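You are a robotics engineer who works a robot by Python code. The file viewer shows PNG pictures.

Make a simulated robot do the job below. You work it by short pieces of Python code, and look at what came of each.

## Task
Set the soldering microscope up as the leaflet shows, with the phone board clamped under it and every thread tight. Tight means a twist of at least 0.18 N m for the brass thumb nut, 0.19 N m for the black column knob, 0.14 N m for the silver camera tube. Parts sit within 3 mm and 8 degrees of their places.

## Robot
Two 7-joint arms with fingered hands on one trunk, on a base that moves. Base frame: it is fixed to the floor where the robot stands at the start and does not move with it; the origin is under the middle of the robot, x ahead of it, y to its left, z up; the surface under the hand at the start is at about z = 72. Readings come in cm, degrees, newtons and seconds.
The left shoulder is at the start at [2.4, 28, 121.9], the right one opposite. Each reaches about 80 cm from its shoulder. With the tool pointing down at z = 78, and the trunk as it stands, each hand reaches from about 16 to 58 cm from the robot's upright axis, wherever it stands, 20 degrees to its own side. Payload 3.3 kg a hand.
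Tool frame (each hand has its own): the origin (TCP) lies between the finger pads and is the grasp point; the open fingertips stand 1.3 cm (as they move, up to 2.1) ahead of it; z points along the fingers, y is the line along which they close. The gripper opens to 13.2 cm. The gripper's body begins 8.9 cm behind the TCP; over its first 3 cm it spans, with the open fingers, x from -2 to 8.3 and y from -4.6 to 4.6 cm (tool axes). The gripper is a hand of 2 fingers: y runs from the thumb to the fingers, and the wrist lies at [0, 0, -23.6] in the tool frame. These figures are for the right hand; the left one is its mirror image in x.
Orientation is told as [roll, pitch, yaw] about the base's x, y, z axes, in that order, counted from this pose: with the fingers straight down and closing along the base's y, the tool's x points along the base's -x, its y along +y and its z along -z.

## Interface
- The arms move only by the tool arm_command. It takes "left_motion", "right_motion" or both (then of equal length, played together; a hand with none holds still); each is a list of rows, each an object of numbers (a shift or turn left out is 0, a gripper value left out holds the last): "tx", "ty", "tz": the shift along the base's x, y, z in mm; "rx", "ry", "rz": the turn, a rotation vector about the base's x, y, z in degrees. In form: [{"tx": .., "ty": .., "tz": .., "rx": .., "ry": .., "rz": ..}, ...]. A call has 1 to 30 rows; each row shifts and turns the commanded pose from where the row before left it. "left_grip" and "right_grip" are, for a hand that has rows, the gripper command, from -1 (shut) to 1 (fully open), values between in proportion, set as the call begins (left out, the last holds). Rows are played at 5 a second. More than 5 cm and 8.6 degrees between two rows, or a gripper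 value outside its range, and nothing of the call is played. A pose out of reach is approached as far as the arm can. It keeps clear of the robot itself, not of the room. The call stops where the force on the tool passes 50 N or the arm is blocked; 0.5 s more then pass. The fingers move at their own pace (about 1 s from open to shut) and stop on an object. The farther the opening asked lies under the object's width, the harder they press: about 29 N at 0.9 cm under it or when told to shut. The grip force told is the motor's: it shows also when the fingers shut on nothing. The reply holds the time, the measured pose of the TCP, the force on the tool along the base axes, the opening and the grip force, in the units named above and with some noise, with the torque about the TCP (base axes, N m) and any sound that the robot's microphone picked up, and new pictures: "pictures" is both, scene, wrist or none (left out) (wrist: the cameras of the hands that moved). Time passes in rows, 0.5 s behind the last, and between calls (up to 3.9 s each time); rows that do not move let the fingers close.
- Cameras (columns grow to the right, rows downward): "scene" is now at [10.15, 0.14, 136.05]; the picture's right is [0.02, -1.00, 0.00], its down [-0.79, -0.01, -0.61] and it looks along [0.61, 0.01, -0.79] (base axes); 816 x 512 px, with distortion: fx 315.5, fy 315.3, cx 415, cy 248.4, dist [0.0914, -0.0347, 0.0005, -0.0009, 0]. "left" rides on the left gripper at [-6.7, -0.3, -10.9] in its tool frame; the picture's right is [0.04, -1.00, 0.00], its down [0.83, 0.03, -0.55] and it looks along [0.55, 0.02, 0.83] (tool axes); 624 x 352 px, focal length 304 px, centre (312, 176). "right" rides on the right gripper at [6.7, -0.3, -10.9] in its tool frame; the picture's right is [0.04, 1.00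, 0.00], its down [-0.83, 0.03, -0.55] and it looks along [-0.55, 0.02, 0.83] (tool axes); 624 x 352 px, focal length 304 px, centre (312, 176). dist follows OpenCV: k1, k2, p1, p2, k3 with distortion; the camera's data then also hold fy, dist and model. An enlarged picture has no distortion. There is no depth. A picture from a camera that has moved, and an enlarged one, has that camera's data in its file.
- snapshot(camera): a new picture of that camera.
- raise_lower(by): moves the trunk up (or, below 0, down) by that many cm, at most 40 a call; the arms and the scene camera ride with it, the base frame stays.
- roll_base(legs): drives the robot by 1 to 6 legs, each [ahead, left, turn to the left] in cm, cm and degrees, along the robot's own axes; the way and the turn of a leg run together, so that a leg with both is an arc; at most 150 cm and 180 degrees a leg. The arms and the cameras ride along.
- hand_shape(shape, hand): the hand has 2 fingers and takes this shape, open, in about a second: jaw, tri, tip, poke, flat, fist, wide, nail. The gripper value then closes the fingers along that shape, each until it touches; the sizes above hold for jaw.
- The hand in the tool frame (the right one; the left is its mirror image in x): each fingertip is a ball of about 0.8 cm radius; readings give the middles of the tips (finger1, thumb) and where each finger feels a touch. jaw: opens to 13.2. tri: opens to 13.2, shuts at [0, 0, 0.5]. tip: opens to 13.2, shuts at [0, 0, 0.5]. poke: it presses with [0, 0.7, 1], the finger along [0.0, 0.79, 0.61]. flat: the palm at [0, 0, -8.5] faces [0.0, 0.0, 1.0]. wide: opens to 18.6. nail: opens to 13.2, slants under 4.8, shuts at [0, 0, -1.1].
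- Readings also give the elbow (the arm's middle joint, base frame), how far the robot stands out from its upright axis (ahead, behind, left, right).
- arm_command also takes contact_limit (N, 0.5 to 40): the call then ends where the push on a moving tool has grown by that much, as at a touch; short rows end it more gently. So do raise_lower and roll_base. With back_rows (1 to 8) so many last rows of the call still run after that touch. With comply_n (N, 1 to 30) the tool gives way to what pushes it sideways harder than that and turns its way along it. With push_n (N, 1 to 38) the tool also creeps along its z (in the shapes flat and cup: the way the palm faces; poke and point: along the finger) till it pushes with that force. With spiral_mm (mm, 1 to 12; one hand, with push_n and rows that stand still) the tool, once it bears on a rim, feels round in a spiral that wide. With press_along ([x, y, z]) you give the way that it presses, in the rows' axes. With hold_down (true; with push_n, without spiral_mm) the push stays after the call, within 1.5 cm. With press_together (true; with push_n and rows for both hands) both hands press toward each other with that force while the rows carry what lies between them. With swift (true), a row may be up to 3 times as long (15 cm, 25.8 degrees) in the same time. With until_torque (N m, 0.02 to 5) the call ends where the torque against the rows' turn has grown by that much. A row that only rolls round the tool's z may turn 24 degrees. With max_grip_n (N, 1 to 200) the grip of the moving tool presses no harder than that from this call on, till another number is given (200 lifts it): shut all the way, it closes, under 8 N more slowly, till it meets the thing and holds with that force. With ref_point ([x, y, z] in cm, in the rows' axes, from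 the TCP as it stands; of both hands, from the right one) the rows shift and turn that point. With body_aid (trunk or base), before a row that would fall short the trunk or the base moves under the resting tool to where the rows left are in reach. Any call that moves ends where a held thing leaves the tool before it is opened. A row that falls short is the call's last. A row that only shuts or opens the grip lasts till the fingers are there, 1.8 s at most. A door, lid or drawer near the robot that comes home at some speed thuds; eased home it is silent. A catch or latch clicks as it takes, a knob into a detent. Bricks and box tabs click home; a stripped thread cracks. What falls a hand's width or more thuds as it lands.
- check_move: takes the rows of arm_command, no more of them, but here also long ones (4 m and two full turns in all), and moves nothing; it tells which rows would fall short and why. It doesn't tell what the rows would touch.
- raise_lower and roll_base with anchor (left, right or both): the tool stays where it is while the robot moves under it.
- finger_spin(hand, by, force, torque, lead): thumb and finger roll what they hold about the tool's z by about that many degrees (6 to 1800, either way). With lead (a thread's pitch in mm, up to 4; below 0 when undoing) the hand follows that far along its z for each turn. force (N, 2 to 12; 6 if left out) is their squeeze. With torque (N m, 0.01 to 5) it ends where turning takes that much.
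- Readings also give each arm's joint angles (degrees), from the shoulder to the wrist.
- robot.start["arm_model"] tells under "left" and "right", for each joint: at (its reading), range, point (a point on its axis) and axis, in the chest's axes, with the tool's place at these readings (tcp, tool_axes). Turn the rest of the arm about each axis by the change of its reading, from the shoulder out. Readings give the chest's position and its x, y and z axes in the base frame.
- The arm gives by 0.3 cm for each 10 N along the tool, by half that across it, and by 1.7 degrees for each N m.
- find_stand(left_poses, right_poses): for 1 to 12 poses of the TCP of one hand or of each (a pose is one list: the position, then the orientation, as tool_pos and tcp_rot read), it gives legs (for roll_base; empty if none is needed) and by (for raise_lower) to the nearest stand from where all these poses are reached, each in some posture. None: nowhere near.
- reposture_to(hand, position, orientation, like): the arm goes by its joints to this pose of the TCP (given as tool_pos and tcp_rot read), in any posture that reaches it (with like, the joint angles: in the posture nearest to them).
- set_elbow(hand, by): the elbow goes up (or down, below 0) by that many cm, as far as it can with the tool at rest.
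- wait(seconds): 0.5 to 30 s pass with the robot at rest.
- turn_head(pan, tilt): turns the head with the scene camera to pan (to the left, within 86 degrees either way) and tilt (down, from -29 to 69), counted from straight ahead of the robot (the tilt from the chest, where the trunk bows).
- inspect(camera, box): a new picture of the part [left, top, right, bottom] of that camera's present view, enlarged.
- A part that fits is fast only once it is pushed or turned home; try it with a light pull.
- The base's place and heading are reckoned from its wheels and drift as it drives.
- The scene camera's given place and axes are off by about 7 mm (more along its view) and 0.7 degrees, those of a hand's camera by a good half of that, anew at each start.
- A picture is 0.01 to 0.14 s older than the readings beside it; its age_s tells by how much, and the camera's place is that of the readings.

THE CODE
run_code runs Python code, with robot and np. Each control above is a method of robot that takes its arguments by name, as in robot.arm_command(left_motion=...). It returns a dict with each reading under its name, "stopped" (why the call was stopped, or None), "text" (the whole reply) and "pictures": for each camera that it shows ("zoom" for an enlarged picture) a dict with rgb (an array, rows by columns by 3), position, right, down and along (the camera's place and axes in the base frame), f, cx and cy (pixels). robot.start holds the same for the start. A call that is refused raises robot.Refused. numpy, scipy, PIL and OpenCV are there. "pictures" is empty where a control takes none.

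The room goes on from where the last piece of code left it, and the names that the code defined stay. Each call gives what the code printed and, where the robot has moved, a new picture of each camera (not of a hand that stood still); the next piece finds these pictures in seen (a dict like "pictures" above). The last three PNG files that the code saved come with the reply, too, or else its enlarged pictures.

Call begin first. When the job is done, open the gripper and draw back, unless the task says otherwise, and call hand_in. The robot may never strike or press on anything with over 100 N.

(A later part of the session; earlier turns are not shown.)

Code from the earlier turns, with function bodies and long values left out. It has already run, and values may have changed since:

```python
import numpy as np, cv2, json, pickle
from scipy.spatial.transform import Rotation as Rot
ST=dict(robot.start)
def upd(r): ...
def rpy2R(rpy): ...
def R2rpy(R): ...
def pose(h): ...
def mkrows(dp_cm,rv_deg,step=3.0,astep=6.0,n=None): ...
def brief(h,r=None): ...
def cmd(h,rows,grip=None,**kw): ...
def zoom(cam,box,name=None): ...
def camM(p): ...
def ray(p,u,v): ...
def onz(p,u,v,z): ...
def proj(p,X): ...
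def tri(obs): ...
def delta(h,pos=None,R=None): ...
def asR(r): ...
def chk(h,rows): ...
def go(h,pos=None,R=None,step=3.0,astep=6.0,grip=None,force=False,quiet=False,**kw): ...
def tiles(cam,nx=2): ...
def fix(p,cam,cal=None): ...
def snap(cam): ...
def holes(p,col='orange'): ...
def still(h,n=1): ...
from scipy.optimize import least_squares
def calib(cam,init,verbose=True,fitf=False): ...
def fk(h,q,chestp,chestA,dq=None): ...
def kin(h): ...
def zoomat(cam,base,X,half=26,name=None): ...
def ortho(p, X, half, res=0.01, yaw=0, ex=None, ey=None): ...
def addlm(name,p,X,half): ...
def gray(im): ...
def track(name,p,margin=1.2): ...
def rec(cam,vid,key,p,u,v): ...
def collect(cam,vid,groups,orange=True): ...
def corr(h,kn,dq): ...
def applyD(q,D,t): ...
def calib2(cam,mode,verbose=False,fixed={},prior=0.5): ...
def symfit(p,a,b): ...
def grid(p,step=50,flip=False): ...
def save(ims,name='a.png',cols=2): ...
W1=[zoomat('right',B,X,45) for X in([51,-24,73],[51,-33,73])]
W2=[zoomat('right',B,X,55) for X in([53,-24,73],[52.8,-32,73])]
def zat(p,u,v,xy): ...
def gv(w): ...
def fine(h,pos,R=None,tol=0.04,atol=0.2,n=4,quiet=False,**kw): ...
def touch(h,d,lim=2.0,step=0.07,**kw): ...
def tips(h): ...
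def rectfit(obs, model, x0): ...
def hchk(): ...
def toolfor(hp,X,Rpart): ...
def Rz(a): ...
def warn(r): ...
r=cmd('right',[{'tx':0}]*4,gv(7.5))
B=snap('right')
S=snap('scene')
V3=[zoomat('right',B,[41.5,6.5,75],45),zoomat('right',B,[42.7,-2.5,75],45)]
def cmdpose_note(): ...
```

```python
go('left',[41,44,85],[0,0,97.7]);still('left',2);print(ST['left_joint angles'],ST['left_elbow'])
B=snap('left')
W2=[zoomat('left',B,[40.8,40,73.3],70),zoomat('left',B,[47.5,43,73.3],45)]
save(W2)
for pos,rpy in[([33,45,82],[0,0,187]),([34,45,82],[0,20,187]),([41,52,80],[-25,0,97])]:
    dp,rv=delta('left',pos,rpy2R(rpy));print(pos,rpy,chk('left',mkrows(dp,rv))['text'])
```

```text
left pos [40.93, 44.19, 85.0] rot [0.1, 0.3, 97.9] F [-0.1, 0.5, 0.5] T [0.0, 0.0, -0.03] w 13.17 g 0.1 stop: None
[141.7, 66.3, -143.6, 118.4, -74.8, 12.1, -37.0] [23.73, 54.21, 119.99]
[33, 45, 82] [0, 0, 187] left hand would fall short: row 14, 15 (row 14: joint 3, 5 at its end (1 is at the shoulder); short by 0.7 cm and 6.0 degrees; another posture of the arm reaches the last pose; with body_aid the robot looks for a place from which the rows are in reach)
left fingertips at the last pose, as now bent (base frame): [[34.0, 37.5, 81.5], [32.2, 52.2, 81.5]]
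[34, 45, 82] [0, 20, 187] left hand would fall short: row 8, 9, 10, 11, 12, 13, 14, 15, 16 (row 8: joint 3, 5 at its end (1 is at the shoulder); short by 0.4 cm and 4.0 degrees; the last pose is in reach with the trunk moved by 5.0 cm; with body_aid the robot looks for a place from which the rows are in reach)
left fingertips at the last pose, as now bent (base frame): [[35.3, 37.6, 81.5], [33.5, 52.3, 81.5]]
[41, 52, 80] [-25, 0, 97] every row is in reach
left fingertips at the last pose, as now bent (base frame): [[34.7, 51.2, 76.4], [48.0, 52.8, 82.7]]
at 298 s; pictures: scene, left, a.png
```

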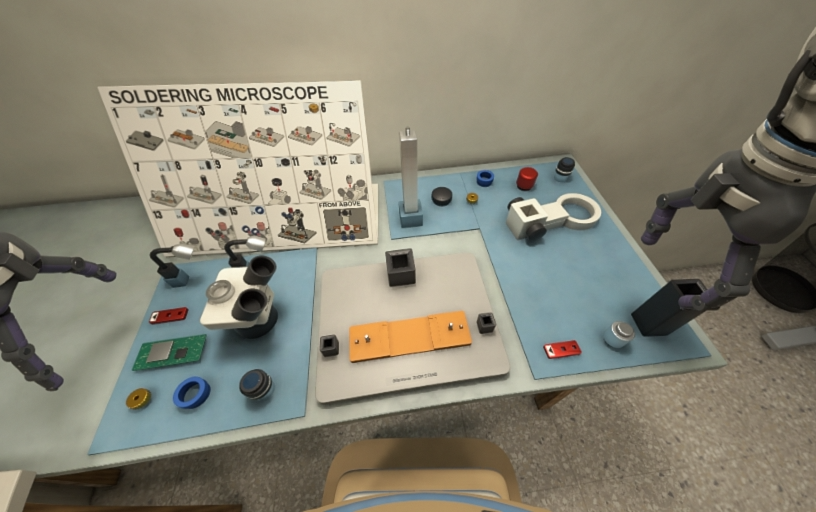

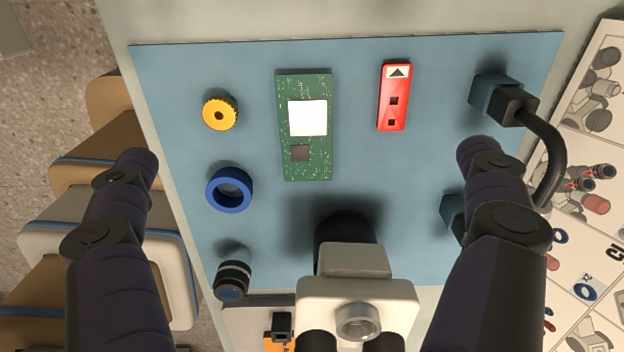

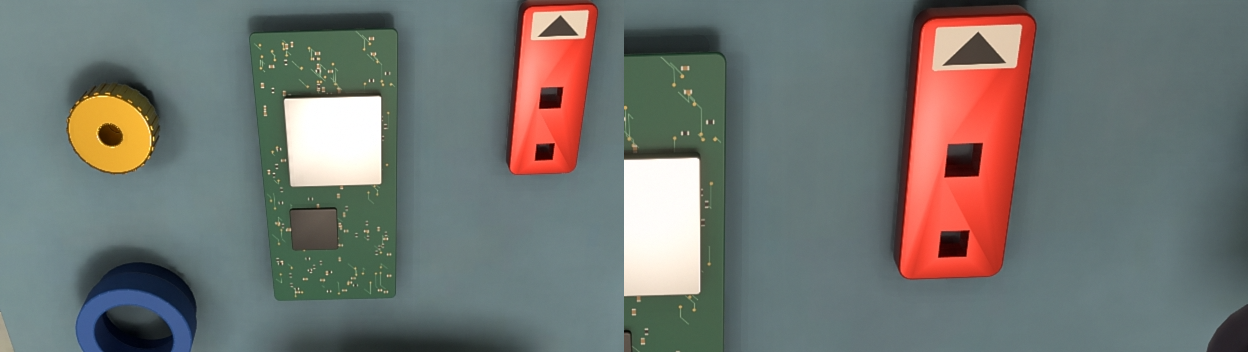

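```python
def ori(yaw,rv=(0,0,0)): return Rot.from_rotvec(rv,degrees=True).as_matrix()@rpy2R([0,0,yaw])
go('left',[40,55,83],ori(97.7))
go('left',[39.5,56,77],ori(97.7,[-30,-4,0]));still('left',2)
B=snap('left')
W1=[zoomat('left',B,[40.5,43,73.3],35),zoomat('left',B,[47,44,73.3],30),zoomat('left',B,[34,41,73.3],30),zoomat('left',B,[46,29,80],100)]
save(W1)
```

```text
left pos [40.07, 54.76, 83.09] rot [0.2, -0.1, 97.4] F [-0.2, 0.1, 0.0] T [0.0, 0.02, -0.01] w 13.17 g 0.0 stop: None
left pos [39.51, 56.12, 76.77] rot [-0.4, 30.2, 97.8] F [-0.4, -0.6, -1.4] T [-0.02, -0.01, 0.01] w 13.17 g 0.1 stop: None
at 303 s; pictures: scene, left, a.png
```

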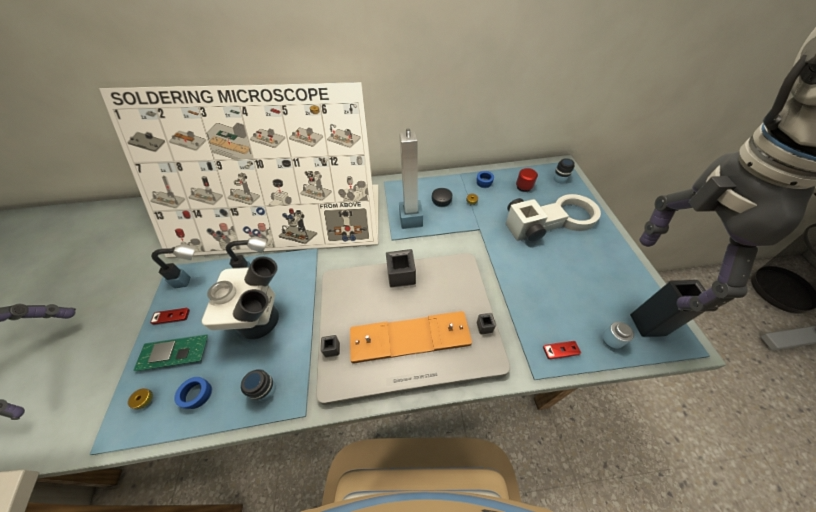

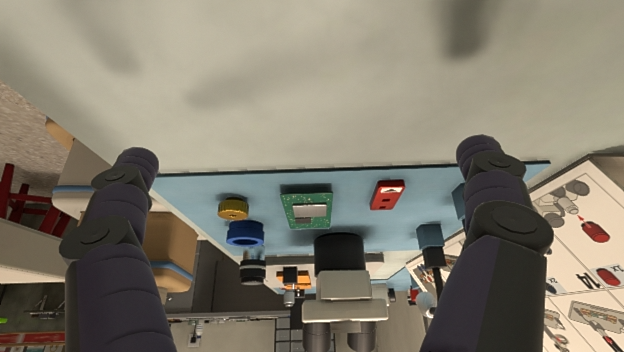

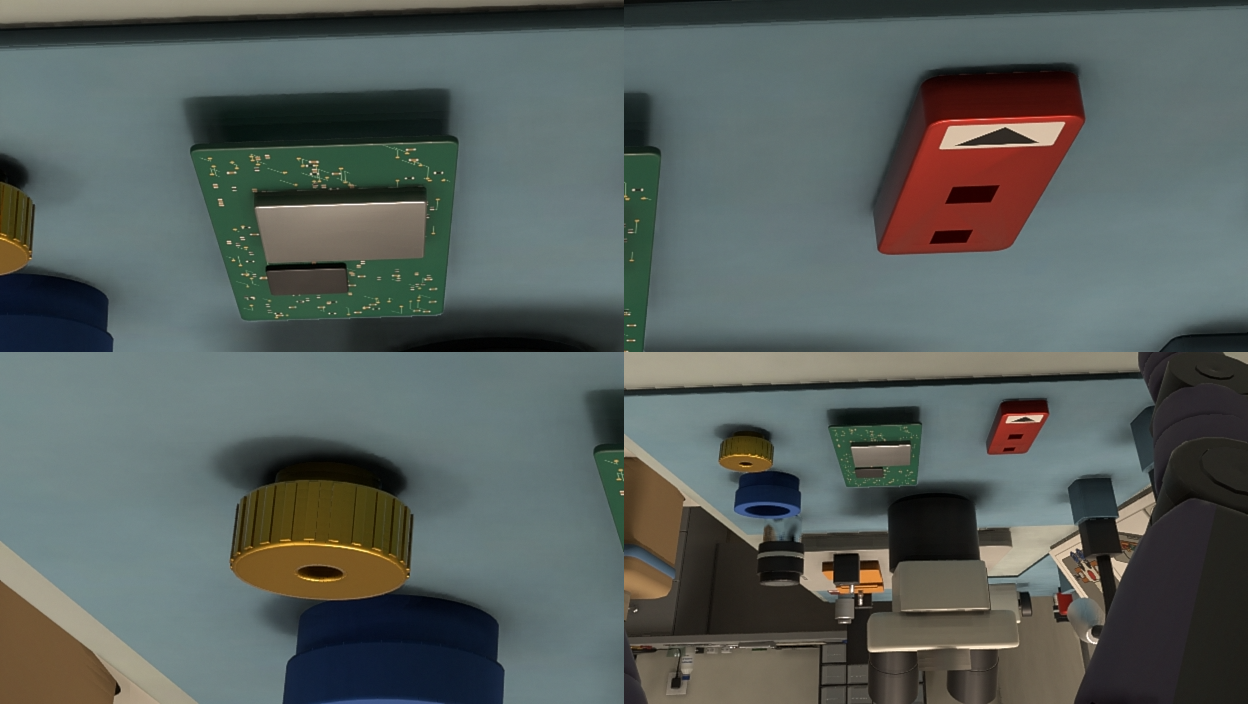

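```python
for nm,o in{'pcb corner LN':[(W1[0],190,150),(W2[0],250,33)],'LF':[(W1[0],459,140),(W2[0],398,29)],'RN':[(W1[0],242,321),(W2[0],274,301)],'RF':[(W1[0],443,315),(W2[0],395,297)],
 'clamp h1':[(W1[1],972-624,194),(W2[1],963-624,160)],'clamp h2':[(W1[1],951-624,237),(W2[1],954-624,244)],'nut':[(W1[2],321,572-352),(W2[0],111,134)],'tri tip':[(W1[1],1005-624,127),(W2[1],977-624,32)]}.items():
    X,e=tri(o);print(nm,X,np.round(e,3))
zt=73.45
cs=np.array([onz(W2[0],u,v,zt) for u,v in[(250,33),(398,29),(395,297),(274,301)]]);print(cs,cs.mean(0),np.linalg.norm(cs-np.roll(cs,1,0),axis=1))
d=cs[0]+cs[1]-cs[2]-cs[3];print(np.degrees(np.arctan2(-d[0],d[1])))
X=tri([(W1[0],325,145),(W2[0],324,31)])[0];print('thick',zat(W1[0],325,145,X)-zat(W1[0],325,139,X))
X=tri([(W1[1],1005-624,119),(W2[1],977-624,17)])[0];print('clamp',X,zat(W1[1],1003-624,72,X))
X=tri([(W1[2],321,572-352),(W2[0],111,134)])[0]
print('nut dia',np.linalg.norm(onz(W2[0],67,134,X[2])-onz(W2[0],155,134,X[2])),'hole',np.linalg.norm(onz(W2[0],98,134,X[2])-onz(W2[0],124,134,X[2])))
Xf=onz(W1[2],321,541-352,X[2]);print([zat(W1[2],322,v-352,Xf) for v in(541,479)])
```

```text
pcb corner LN [38.49 44.45 73.42] [0.14 0.14]
LF [42.83 44.99 73.41] [0.11 0.11]
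RN [39.7  34.95 73.44] [0.11 0.11]
RF [44.05 35.6  73.49] [0.09 0.09]
clamp h1 [47.85 43.38 73.32] [0.08 0.08]
clamp h2 [48.09 41.6  73.35] [0.09 0.09]
nut [34.39 41.16 74.08] [0.15 0.15]
tri tip [47.5  45.83 73.32] [0.07 0.07]
[[38.63 44.47 73.45]
 [42.93 45.02 73.45]
 [44.15 35.58 73.45]
 [39.8  34.97 73.45]] [41.38 40.01 73.45] [9.58 4.33 9.52 4.39]
7.200916726453509
thick 0.10681315843687855
clamp [47.41 46.1  73.32] 72.59073544039495
nut dia 2.702621888036672 hole 0.7985019212983966
[np.float64(74.08212970493067), np.float64(73.10694660643199)]
at 303 s; pictures: none, as the robot has not moved
```

```python
from scipy.ndimage import map_coordinates
def seg(a,b,n=12,m=0.08):
    a=np.array(a,float);b=np.array(b,float);t=np.linspace(m,1-m,n)[:,None]
    return np.c_[a+(b-a)*t,np.tile((b-a)/np.linalg.norm(b-a),(n,1))]
def rect(hx,hy,z=0,c=(0,0),n=12,m=0.1,sides=(0,1,2,3)):
    P=[(c[0]+hx,c[1]+hy,z),(c[0]-hx,c[1]+hy,z),(c[0]-hx,c[1]-hy,z),(c[0]+hx,c[1]-hy,z)]
    return np.vstack([seg(P[i],P[(i+1)%4],n,m) for i in sides])   # sides: +y,-x,-y,+x
def circ(r,z=0,c=(0,0),n=40,a0=0,a1=360):
    a=np.radians(np.linspace(a0,a1,n,endpoint=False))
    return np.c_[c[0]+r*np.cos(a),c[1]+r*np.sin(a),np.full(n,float(z)),-np.sin(a),np.cos(a),np.zeros(n)]
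def poseR(x): return Rz(x[5])@Rot.from_rotvec([x[3],x[4],0],degrees=True).as_matrix()
def efit(pics,model,x0,free,search=(12,6,3),thr=4,show=True,base=None,name='a.png',prior=None):
    # x=[x,y,z,tiltx,tilty,yaw,dims...]; model(x,k) -> Nx6 points and tangents in the part's frame
    x=np.array(x0,float);free=list(free)
    ims=[cv2.GaussianBlur(p['rgb'].astype(np.float32),(0,0),1.0) for p in pics]
    def world(x,k):
        M=model(x,k) if callable(model) else model
        R=poseR(x);P=M[:,:3]@R.T+x[:3];T=M[:,3:]@R.T
        if base is not None: P=P@base[1].T+base[0];T=T@base[1].T
        return P,T
    for s in search:
        D=[]
        for k,(p,im) in enumerate(zip(pics,ims)):
            P,T=world(x,k);uv=proj(p,P);t=proj(p,P+0.01*T)-uv;t/=np.linalg.norm(t,axis=1)[:,None]+1e-9;nn=np.c_[-t[:,1],t[:,0]]
            o=np.arange(-s-1,s+1.01,0.5)
            pr=0
            for tt in(-1.5,0,1.5):
                Q=uv[:,None,:]+o[None,:,None]*nn[:,None,:]+tt*t[:,None,:]
                pr=pr+np.stack([map_coordinates(im[...,c],[Q[...,1],Q[...,0]],order=1,mode='nearest') for c in range(3)],-1)/3
            g=np.linalg.norm(pr[:,2:]-pr[:,:-2],axis=-1);oo=o[1:-1]
            j=np.argmax(g*np.exp(-(oo/(1.5*s))**2),1);ok=(g[np.arange(len(j)),j]>thr)&(j>0)&(j<len(oo)-1)
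            H,W=im.shape[:2];ok&=(uv[:,0]>3)&(uv[:,0]<W-3)&(uv[:,1]>3)&(uv[:,1]<H-3)
            jj=np.clip(j,1,len(oo)-2);ar=np.arange(len(j));a_,b_,c_=g[ar,jj-1],g[ar,jj],g[ar,jj+1]
            off=oo[jj]+0.25*np.clip((a_-c_)/(a_-2*b_+c_-1e-9),-2,2)
            D.append((ok,uv+off[:,None]*nn,nn))
        def f(z):
            y=x.copy();y[free]=z
            out=[(((proj(p,world(y,k)[0])-D[k][1])*D[k][2]).sum(1))[D[k][0]] for k,p in enumerate(pics)]
            if prior: out.append([(y[i]-x0[i])/sd for i,sd in prior.items()])
            return np.concatenate(out)
        sol=least_squares(f,x[free],loss='cauchy',f_scale=max(0.7,s/4));x[free]=sol.x
    e=np.abs(sol.fun)
    if show is not None: print('efit',x.round(2),'n',len(e),'med',np.median(e).round(2),'inl',np.mean(e<1.5).round(2))
    ov=[]
    for k,p in enumerate(pics):
        im=p['rgb'].copy()
        for u,v in proj(p,world(x,k)[0]):
            if abs(u)<3000 and abs(v)<3000: cv2.circle(im,(int(round(u)),int(round(v))),1,(255,0,255),-1)
        ov.append(im)
    if show: save(ov,name)
    efit.ov=ov
    return x
go('left',[40.5,48,84],ori(97.3))
go('left',[41.38,40.0,78],ori(97.3),grip=gv(6.0),step=2);still('left',3)
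B=snap('left');a=zoomat('left',B,[41.35,40.3,73.45],105)
xb=efit([a],lambda x,k:rect(x[6],x[7]),[41.38,40,73.45,0,0,7.3,2.2,4.8],[0,1,5,6,7])
```

```text
left pos [40.51, 48.01, 84.17] rot [0.3, 0.2, 97.3] F [0.3, -0.2, -0.3] T [-0.05, 0.02, 0.0] w 13.17 g 0.1 stop: None
left pos [41.36, 40.15, 77.91] rot [0.0, 0.2, 97.3] F [0.6, 0.5, 0.9] T [-0.02, -0.02, 0.01] w 5.94 g 0.1 stop: None
efit [41.22 40.13 73.45  0.    0.    7.54  2.21  4.8 ] n 45 med 0.14 inl 0.91
at 307 s; pictures: scene, left, a.png
```

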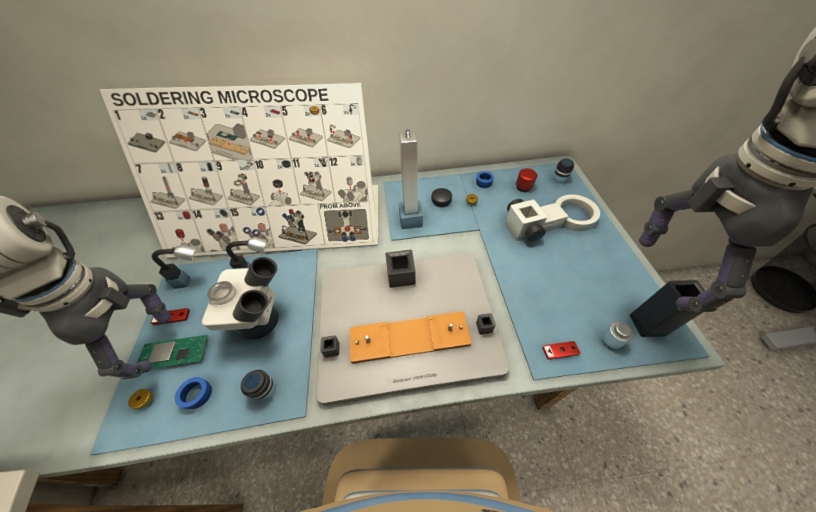

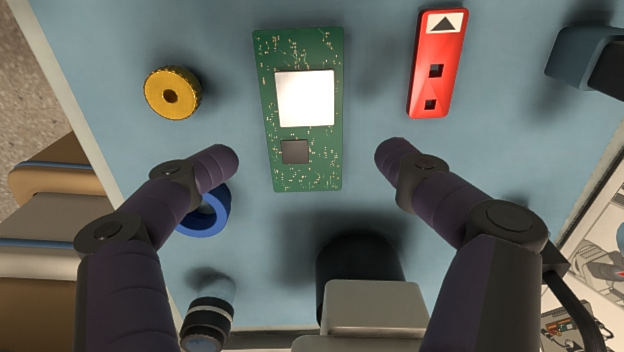

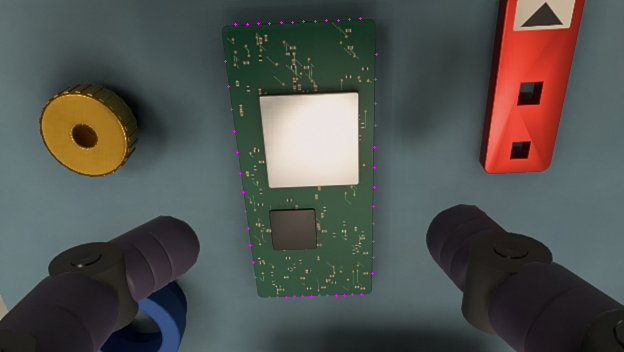

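```python
def intool(h,x,p=None):
    P0,Rt=pose(h) if p is None else p['tool']
    return Rt.T@(x[:3]-P0),Rt.T@poseR(x)
cmd('left',[{'tx':0}]*2,gv(5.3))
go('left',[41.22,40.13,74.9],ori(97.54),step=1.0,contact_limit=3);still('left',2)
B=snap('left');a=zoomat('left',B,[41.25,40.8,73.45],125)
xb=efit([a],lambda x,k:rect(2.2,4.8),[41.22,40.13,73.45,0,0,7.5],[0,1,2,5]);print(intool('left',xb)[0]);tips('left')
```

```text
left pos [41.3, 40.16, 75.0] rot [0.0, -0.3, 97.3] F [0.1, 0.4, 0.2] T [0.03, -0.02, 0.03] w 5.17 g 0.1 stop: None
efit [41.07 40.18 73.47  0.    0.    7.58] n 47 med 0.22 inl 1.0
[-0.04  0.22  1.53]
 tips [[-0.02, 3.39, 0.51], [-0.04, -3.48, 0.54]] []
at 311 s; pictures: scene, left, a.png
```

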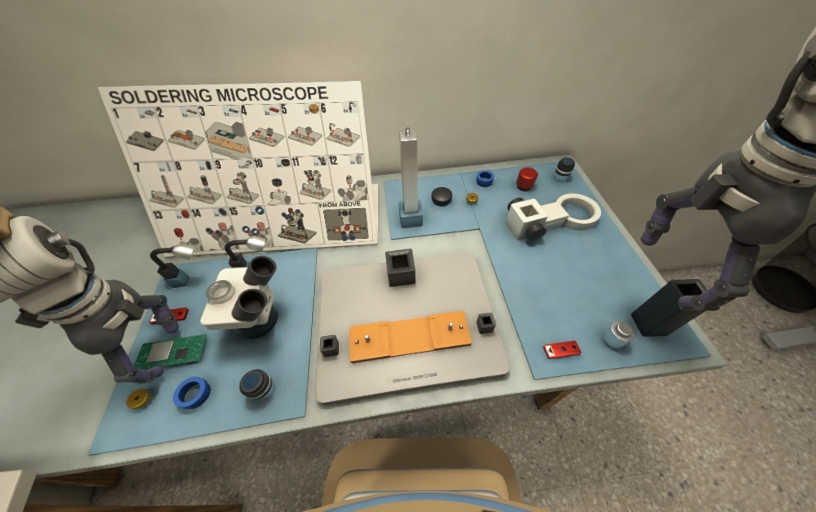

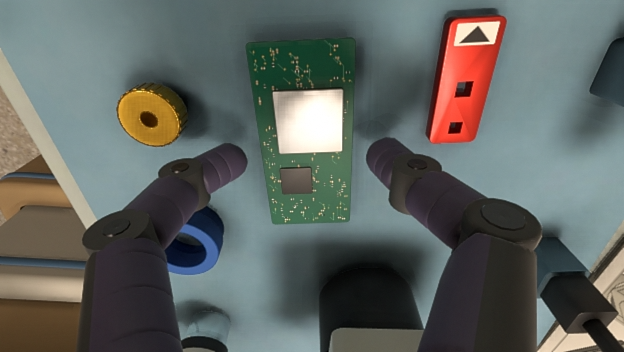

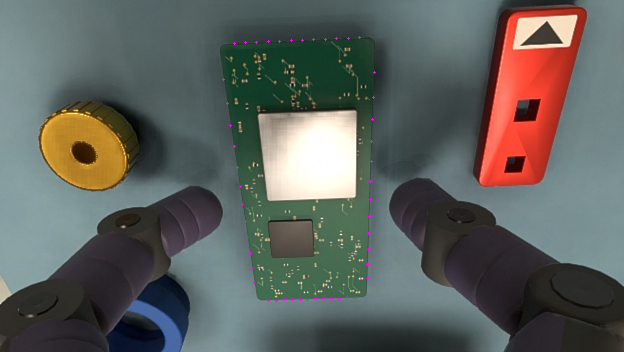

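```python
def rel(h,d,rv=(0,0,0),step=1.0,astep=3.0,hold=2,grip=None,quiet=False,**kw):
    r=cmd(h,mkrows(d,rv,step,astep)+[{'tx':0}]*hold,grip,**kw);warn(r)
    if not quiet: brief(h)
    return r
def pcbfit(x0=None,free=(0,1,2,5)):
    B=snap('left');P0,Rt=B['tool']
    if x0 is None: x0=np.r_[P0+Rt@np.array([0,0,0.9]),0,0,ST['left_tcp_rot'][2]-90]
    a=zoomat('left',B,x0[:3]+np.array([0,0.7,0]),125)
    x=efit([a],lambda x,k:rect(2.2,4.8),x0,free);print('in tool',intool('left',x)[0]);return x
rel('left',[-0.25,-0.03,-0.65],step=0.2,contact_limit=3)
xb=pcbfit()
r=cmd('left',[{'tx':0}]*8,gv(3.7),max_grip_n=6);brief('left');tips('left')
xb=pcbfit(xb,(0,1,2,3,4,5))
```

```text
left pos [41.13, 40.11, 74.43] rot [0.0, -0.3, 97.3] F [-0.2, -0.2, 0.2] T [-0.01, 0.0, -0.01] w 5.17 g 0.1 stop: None
efit [41.26 40.09 73.45  0.    0.    7.51] n 48 med 0.14 inl 1.0
in tool [ 0.04 -0.13  0.98]
left pos [41.09, 39.99, 74.32] rot [0.0, -0.3, 97.3] F [-0.6, 0.0, 0.3] T [0.03, -0.04, -0.02] w 3.95 g 2.1 stop: None
 tips [[0.03, 2.73, 0.57], [0.04, -2.66, 0.42]] []
efit [41.13 39.95 72.81 -4.52  0.6   7.11] n 44 med 0.22 inl 0.89
in tool [ 0.05 -0.04  1.51]
at 315 s; pictures: scene, left, a.png
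```

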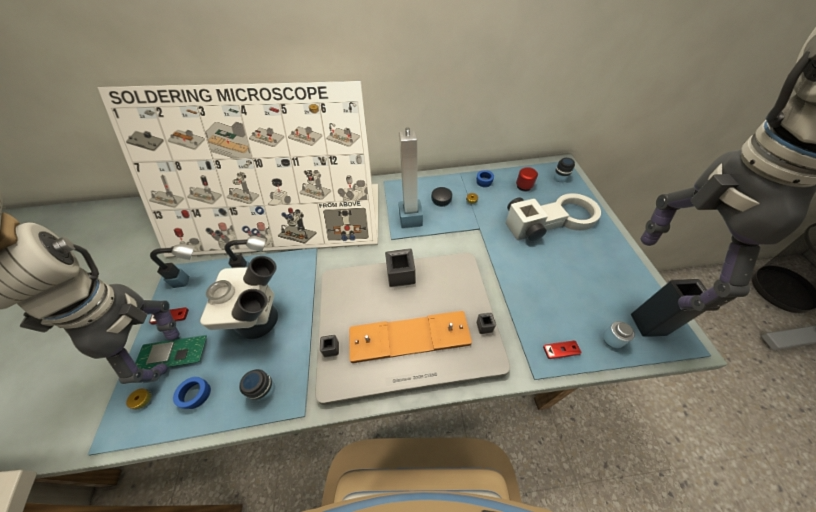

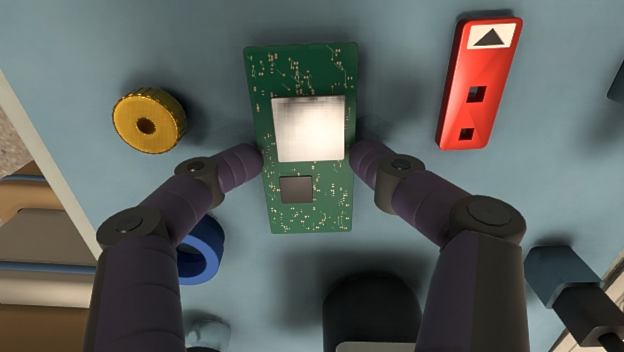

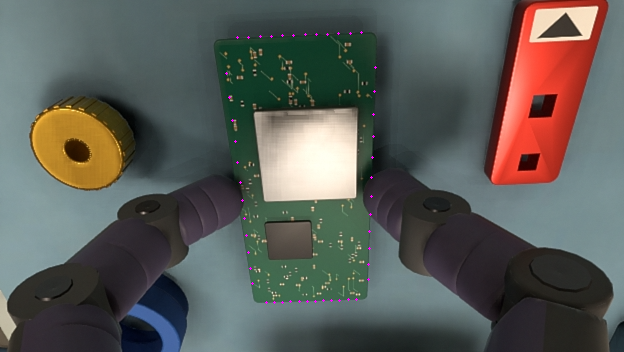

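```python
def pcbfit(x0=None,free=(0,1,2,3,4,5),show=True):
    B=snap('left');P0,Rt=B['tool']
    if x0 is None:
        x0=np.r_[P0+Rt@np.array([0.04,-0.08,0.95]),0,0,ST['left_tcp_rot'][2]-90]
    a=zoomat('left',B,x0[:3]+np.array([0,0.7,0]),125)
    M=rect(2.2,4.8,n=24,m=0.05);M=M[np.abs(M[:,1])>1.6]
    x=efit([a],M,x0,(0,1,2,5),search=(10,6),show=None)
    x=efit([a],M,x,free,search=(5,3,2),show=show);print('in tool',intool('left',x)[0]);return x
r=cmd('left',[{'tx':0}]*8,-1,max_grip_n=6);brief('left');tips('left')
xb=pcbfit()
```

```text
left pos [40.98, 40.06, 74.31] rot [-0.1, -0.4, 97.4] F [0.0, 0.0, 3.3] T [-0.02, -0.04, -0.01] w 3.06 g 5.9 stop: None
 tips [[0.01, 2.21, 0.41], [0.0, -2.22, 0.42]] [('left_touch', [[-0.22, 2.11, 1.23], [0.0, -1.94, 1.1]])]
efit [41.06 40.06 73.39 -0.36  0.01  7.49] n 80 med 0.15 inl 1.0
in tool [ 0.02 -0.08  0.92]
at 316 s; pictures: scene, left, a.png
```

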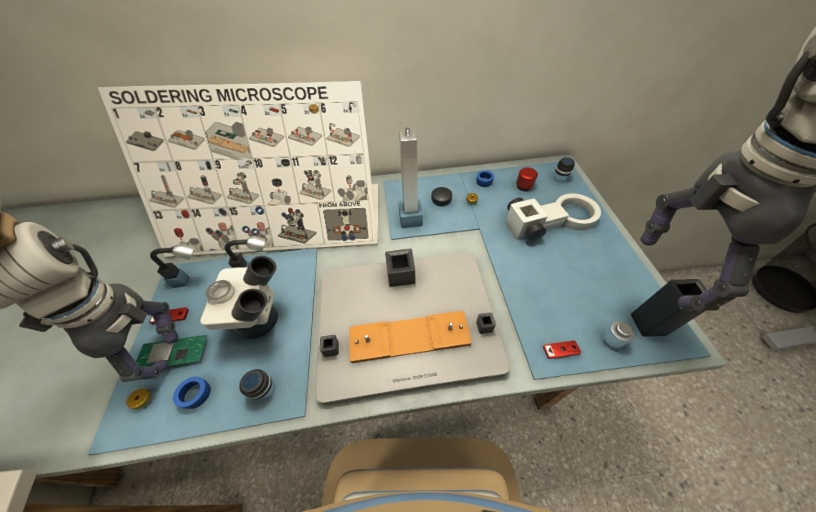

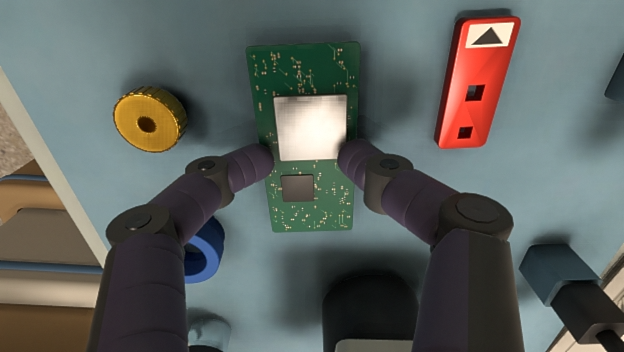

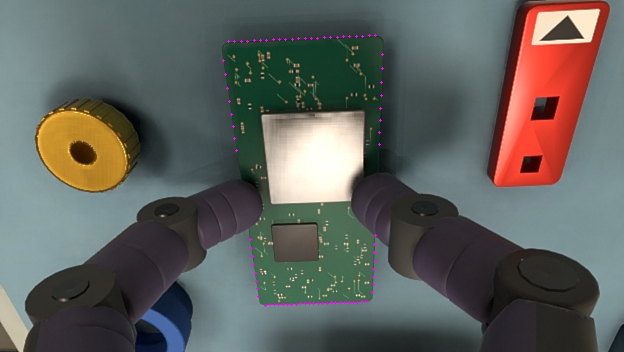

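```python
rel('left',[0,0,0.7],step=0.1);tips('left')
xb=pcbfit()
```

```text
left pos [40.98, 40.14, 75.13] rot [0.0, -0.4, 97.4] F [-0.6, 0.3, 0.2] T [0.01, 0.01, 0.02] w 2.39 g 5.8 stop: None
 tips [[0.0, 1.77, 0.46], [-0.07, -2.01, 0.48]] [('left_touch', [[-0.12, 1.65, 1.36], [-0.24, -2.14, 1.45]])]
efit [41.47 39.99 73.74  0.22  5.19  7.03] n 78 med 0.14 inl 0.97
in tool [ 0.22 -0.47  1.39]
at 318 s; pictures: scene, left, a.png
```

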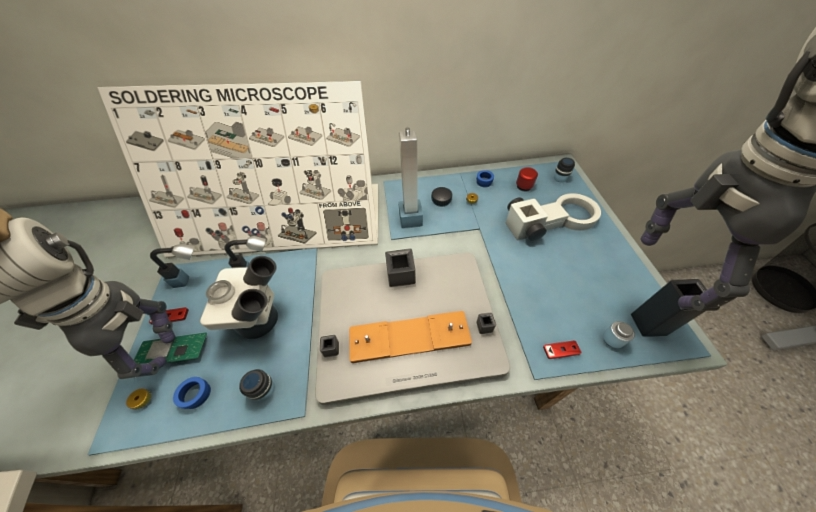

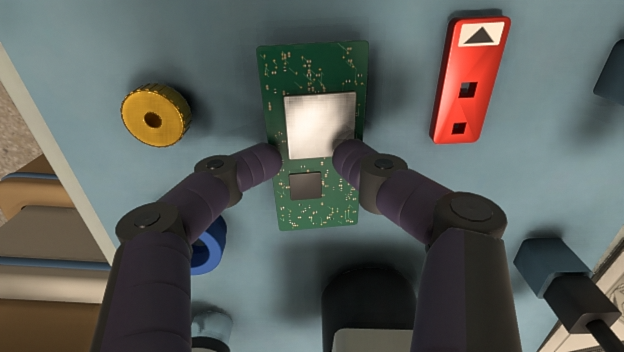

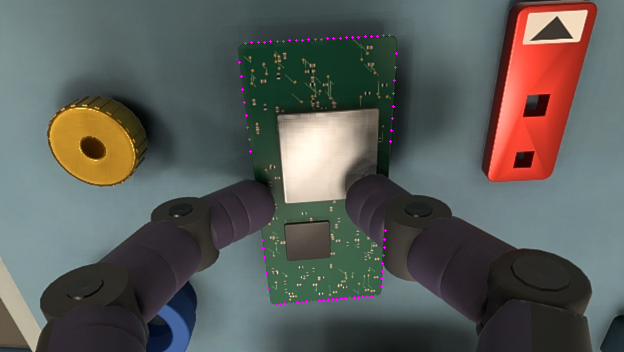

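```python
rel('left',[-0.2,0,-0.5],step=0.1,contact_limit=2.0)
r=cmd('left',[{'tx':0}]*6,gv(5.6));warn(r);brief('left')
rel('left',[0,0,2.0],step=0.5)
upd(robot.hand_shape(shape='nail',hand='left')) if False else None
B=snap('left');a=zoomat('left',B,[41.2,40.6,73.45],110)
M=rect(2.2,4.8,n=24,m=0.05)
xb=efit([a],M,[41.25,40.05,73.45,0,0,7.3],[0,1,5],search=(16,8,4),show=None);xb=efit([a],M,xb,[0,1,2,3,4,5],search=(4,2))
```

```text
! stopped in row 7 (left hand): the force on the tool changed by as much as was asked; the commanded pose now lies on the row's line, as far along as the tool got
left pos [40.87, 40.19, 74.8] rot [0.0, -0.4, 97.5] F [-0.5, 0.1, -0.2] T [-0.01, 0.0, 0.03] w 2.3 g 6.2 stop: stopped in row 7 (left hand): the force on the tool changed by as much as was asked; the commanded pose now lies on the row's line, as far along as the tool got
left pos [40.95, 40.02, 74.59] rot [0.0, -0.4, 97.3] F [-0.4, -0.2, -0.8] T [-0.03, 0.0, -0.01] w 5.53 g 0.0 stop: None
left pos [40.9, 40.05, 76.86] rot [0.0, -0.4, 97.4] F [-0.1, -0.5, -0.1] T [-0.01, 0.02, 0.03] w 5.53 g 0.2 stop: None
efit [41.34 39.94 73.59  0.44  0.2   6.98] n 95 med 0.18 inl 0.97
at 323 s; pictures: scene, left, a.png
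```

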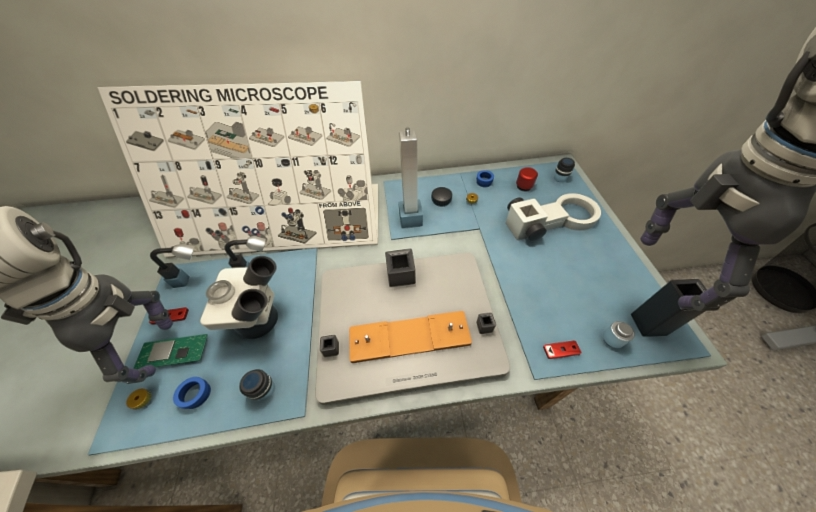

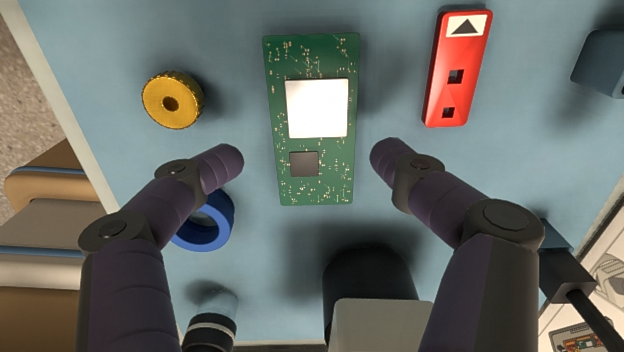

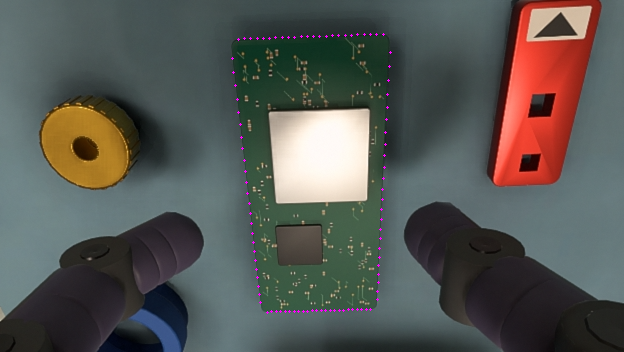

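```python
go('left',[41.3,40.0,82],ori(97.0))
upd(robot.hand_shape(shape='nail',hand='left'))
ims=[]
for w in[7,6,5.4,4.9,4.4,4.0,3.5,2.5]:
    r=cmd('left',[{'tx':0}]*5,gv(w),max_grip_n=200);print(w,r['left_gripper_width'],r['left_fingertips'])
    if w in(6,4.9,4.4,3.5): ims.append(zoom('left',[170,90,450,248]))
save(ims)
```

```text
left pos [41.3, 39.9, 81.93] rot [-0.2, 0.3, 96.8] F [0.4, 0.0, -0.7] T [-0.01, -0.01, 0.0] w 5.58 g 0.0 stop: None
7 6.99 [[-0.02, 4.3, 0.42], [0.02, -4.31, 0.4]]
6 5.83 [[-0.02, 3.76, -0.27], [-0.05, -3.77, -0.24]]
5.4 5.37 [[-0.02, 3.36, -0.58], [-0.01, -3.46, -0.81]]
4.9 4.91 [[-0.01, 3.2, -0.96], [0.01, -3.31, -1.02]]
4.4 4.2 [[0.01, 3.0, -1.08], [-0.04, -3.12, -1.08]]
4.0 3.86 [[0.11, 2.8, -1.1], [0.0, -2.95, -1.1]]
3.5 3.4 [[0.01, 2.48, -1.15], [0.02, -2.62, -1.05]]
2.5 2.34 [[-0.02, 2.05, -1.09], [0.01, -2.1, -1.27]]
at 338 s; pictures: scene, left, a.png
```

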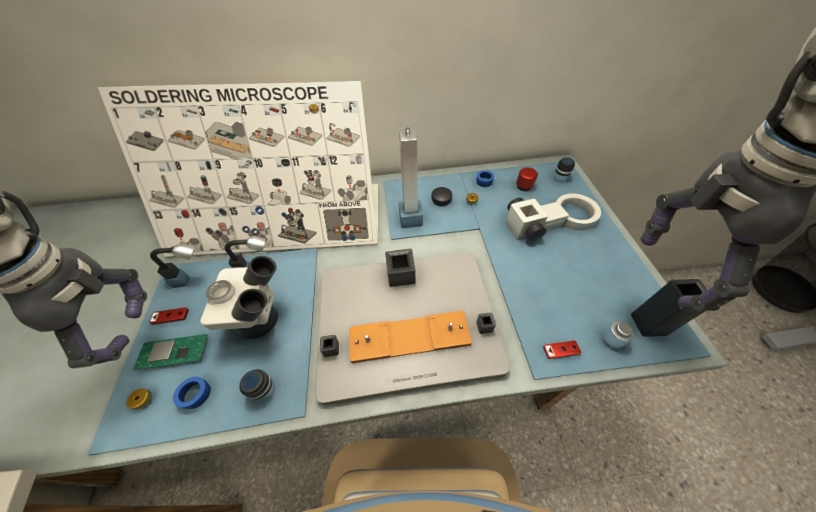

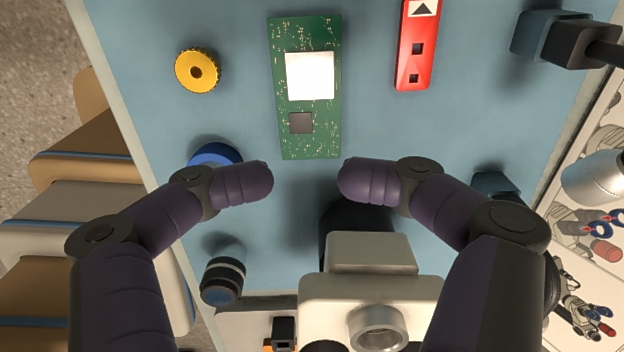

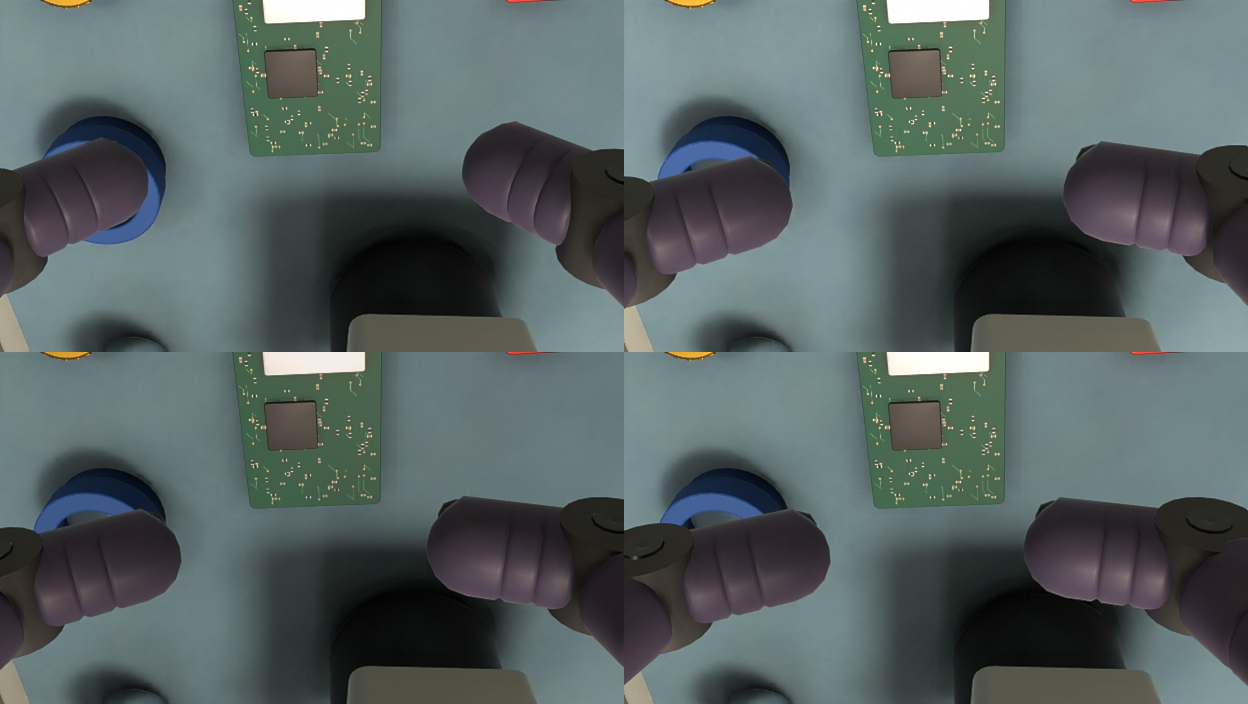

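```python
def pcbfit(x0,free=(0,1,2,3,4,5),show=True,wide=True,ymask=(-2.4,1.0)):
    B=snap('left');P0,Rt=B['tool']
    a=zoomat('left',B,x0[:3]+np.array([0,0.7,0]),135)
    M=rect(2.2,4.8,n=24,m=0.05);M=M[(M[:,1]<ymask[0])|(M[:,1]>ymask[1])]
    x=x0
    if wide: x=efit([a],M,x0,(0,1,2,5),search=(14,8,5),show=None)
    x=efit([a],M,x,free,search=(4,3,2),show=show);print('in tool',intool('left',x)[0]);return x
def align(h,x,want,yaw_off=90,**kw):
    # move so that part x gets to 'want' in the tool frame (tool upright)
    Rt=rpy2R([0,0,x[5]+yaw_off]);tgt=x[:3]-Rt@np.array(want,float)
    dp,rv=delta(h,tgt,Rt)
    if np.linalg.norm(rv)<0.4: rv*=0
    return rel(h,dp,rv,**kw)
cmd('left',[{'tx':0}]*5,gv(5.3))
align('left',np.array([41.3,39.95,73.45,0,0,7.0]),[0.7,-0.05,1.2],step=1.5,contact_limit=3)
xb=pcbfit(np.array([41.3,39.95,73.45,0,0,7.0]),(0,1,2,5));tips('left');print(ST['left_joint angles'])
```

```text
left pos [41.14, 40.77, 74.62] rot [-0.1, 0.2, 96.8] F [1.1, 0.3, 0.1] T [0.01, 0.01, -0.02] w 5.18 g 0.0 stop: None
efit [41.35 40.03 73.43  0.    0.    7.06] n 78 med 0.14 inl 1.0
in tool [ 0.75 -0.12  1.2 ]
 tips [[-0.01, 3.3, -0.84], [-0.01, -3.5, -0.84]] [('left_touch', [[0.3, 1.74, 1.29], [-0.2, -2.06, 1.39]])]
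[106.2, 64.4, -126.0, 115.5, -65.5, -5.0, -35.0]
at 343 s; pictures: scene, left, a.png
```

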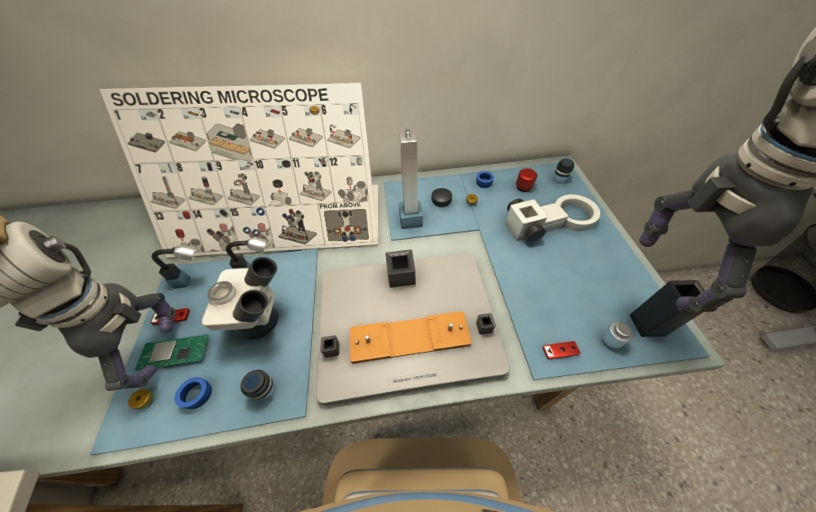

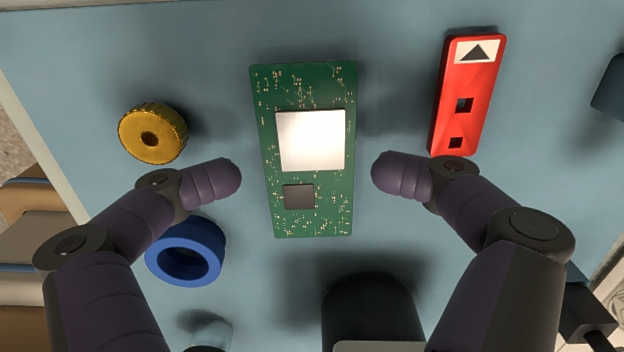

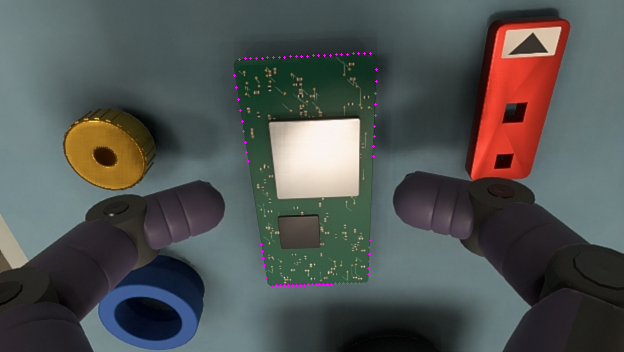

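```python
def upd(r):
    if 'left_tool_pos' in r:
        for k in('left_touch','right_touch'): ST.pop(k,None)
    for k,v in r.items():
        if k!='pictures': ST[k]=v
    return r
align('left',xb,[-0.7,-0.1,0.6],step=0.5,contact_limit=2.5)
xb=pcbfit(xb,(0,1,2,5),show=False)
align('left',xb,[-0.7,-0.1,-0.68],step=0.2,contact_limit=2.5)
xb=pcbfit(xb,(0,1,2,5));tips('left')
```

```text
left pos [41.35, 39.31, 73.92] rot [-0.1, 0.2, 96.8] F [-1.3, 0.6, 0.7] T [0.03, 0.0, 0.0] w 5.18 g 0.2 stop: None
efit [41.38 39.95 73.47  0.    0.    7.09] n 78 med 0.19 inl 1.0
in tool [-0.63 -0.1   0.45]
left pos [41.31, 39.21, 72.82] rot [-0.1, 0.2, 96.8] F [0.9, 0.5, 0.3] T [-0.03, 0.0, -0.02] w 5.18 g 0.0 stop: None
efit [41.16 40.   73.49  0.    0.    7.13] n 77 med 0.16 inl 0.96
in tool [-0.81  0.06 -0.67]
 tips [[-0.01, 3.3, -0.84], [-0.01, -3.5, -0.84]] []
at 347 s; pictures: scene, left, a.png
```

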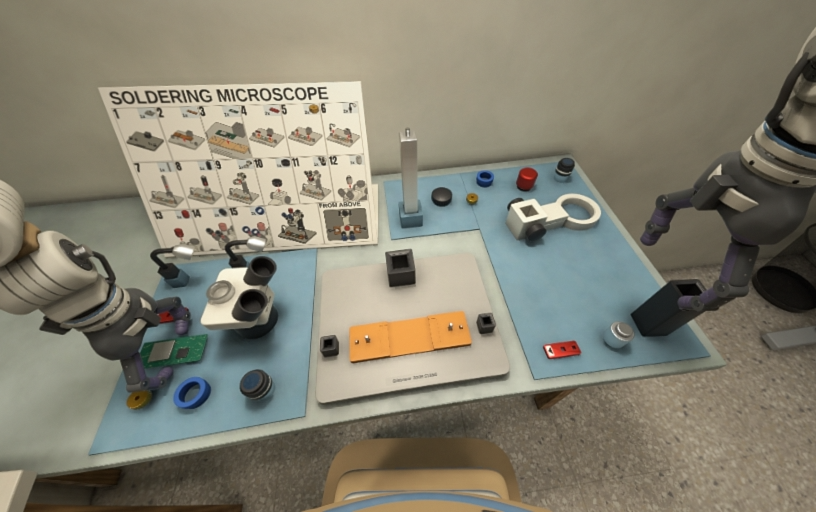

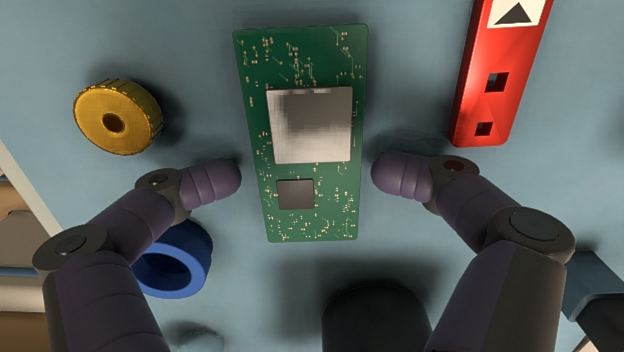

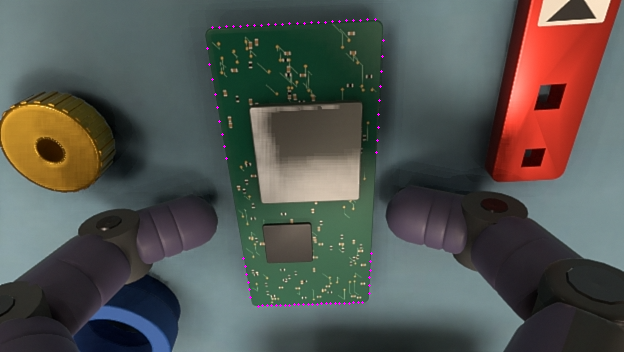

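```python
rel('left',[-0.12,0,0])
r=cmd('left',[{'tx':0}]*10,-1,max_grip_n=6);brief('left');tips('left')
xb=pcbfit(xb,show=False)
rel('left',[0,0,0.8],step=0.1);tips('left')
xb=pcbfit(xb+np.array([0,0,0.7,0,0,0]))
```

```text
left pos [41.25, 39.23, 72.89] rot [-0.1, 0.2, 96.8] F [0.6, 0.0, 0.0] T [0.02, 0.01, -0.02] w 5.18 g 0.0 stop: None
left pos [41.24, 39.21, 72.92] rot [-0.1, 0.2, 96.8] F [-0.3, 0.1, 0.4] T [0.06, 0.03, 0.04] w 1.7 g 0.2 stop: stopped in row 2 (left hand): the held thing left the tool; the commanded pose is now the measured one
 tips [[0.05, 1.37, -1.04], [-0.07, -1.73, -1.24]] [('left_touch', [[0.08, 1.35, -0.34], None])]
efit [41.41 40.13 73.35 -0.61 -0.05  8.47] n 77 med 0.13 inl 0.92
in tool [-0.89 -0.28 -0.43]
left pos [41.25, 39.25, 73.62] rot [-0.1, 0.2, 96.8] F [-0.2, -0.2, -0.3] T [-0.01, 0.01, -0.01] w 0.77 g 5.7 stop: None
 tips [[0.0, 1.12, -0.99], [-0.04, -1.63, -1.1]] [('left_touch', [[0.36, 0.62, -0.25], [0.54, -1.07, -0.28]])]
efit [41.25 40.29 74.89  1.86  1.76  9.09] n 50 med 0.19 inl 0.96
in tool [-1.02 -0.12 -1.27]
at 351 s; pictures: scene, left, a.png
```

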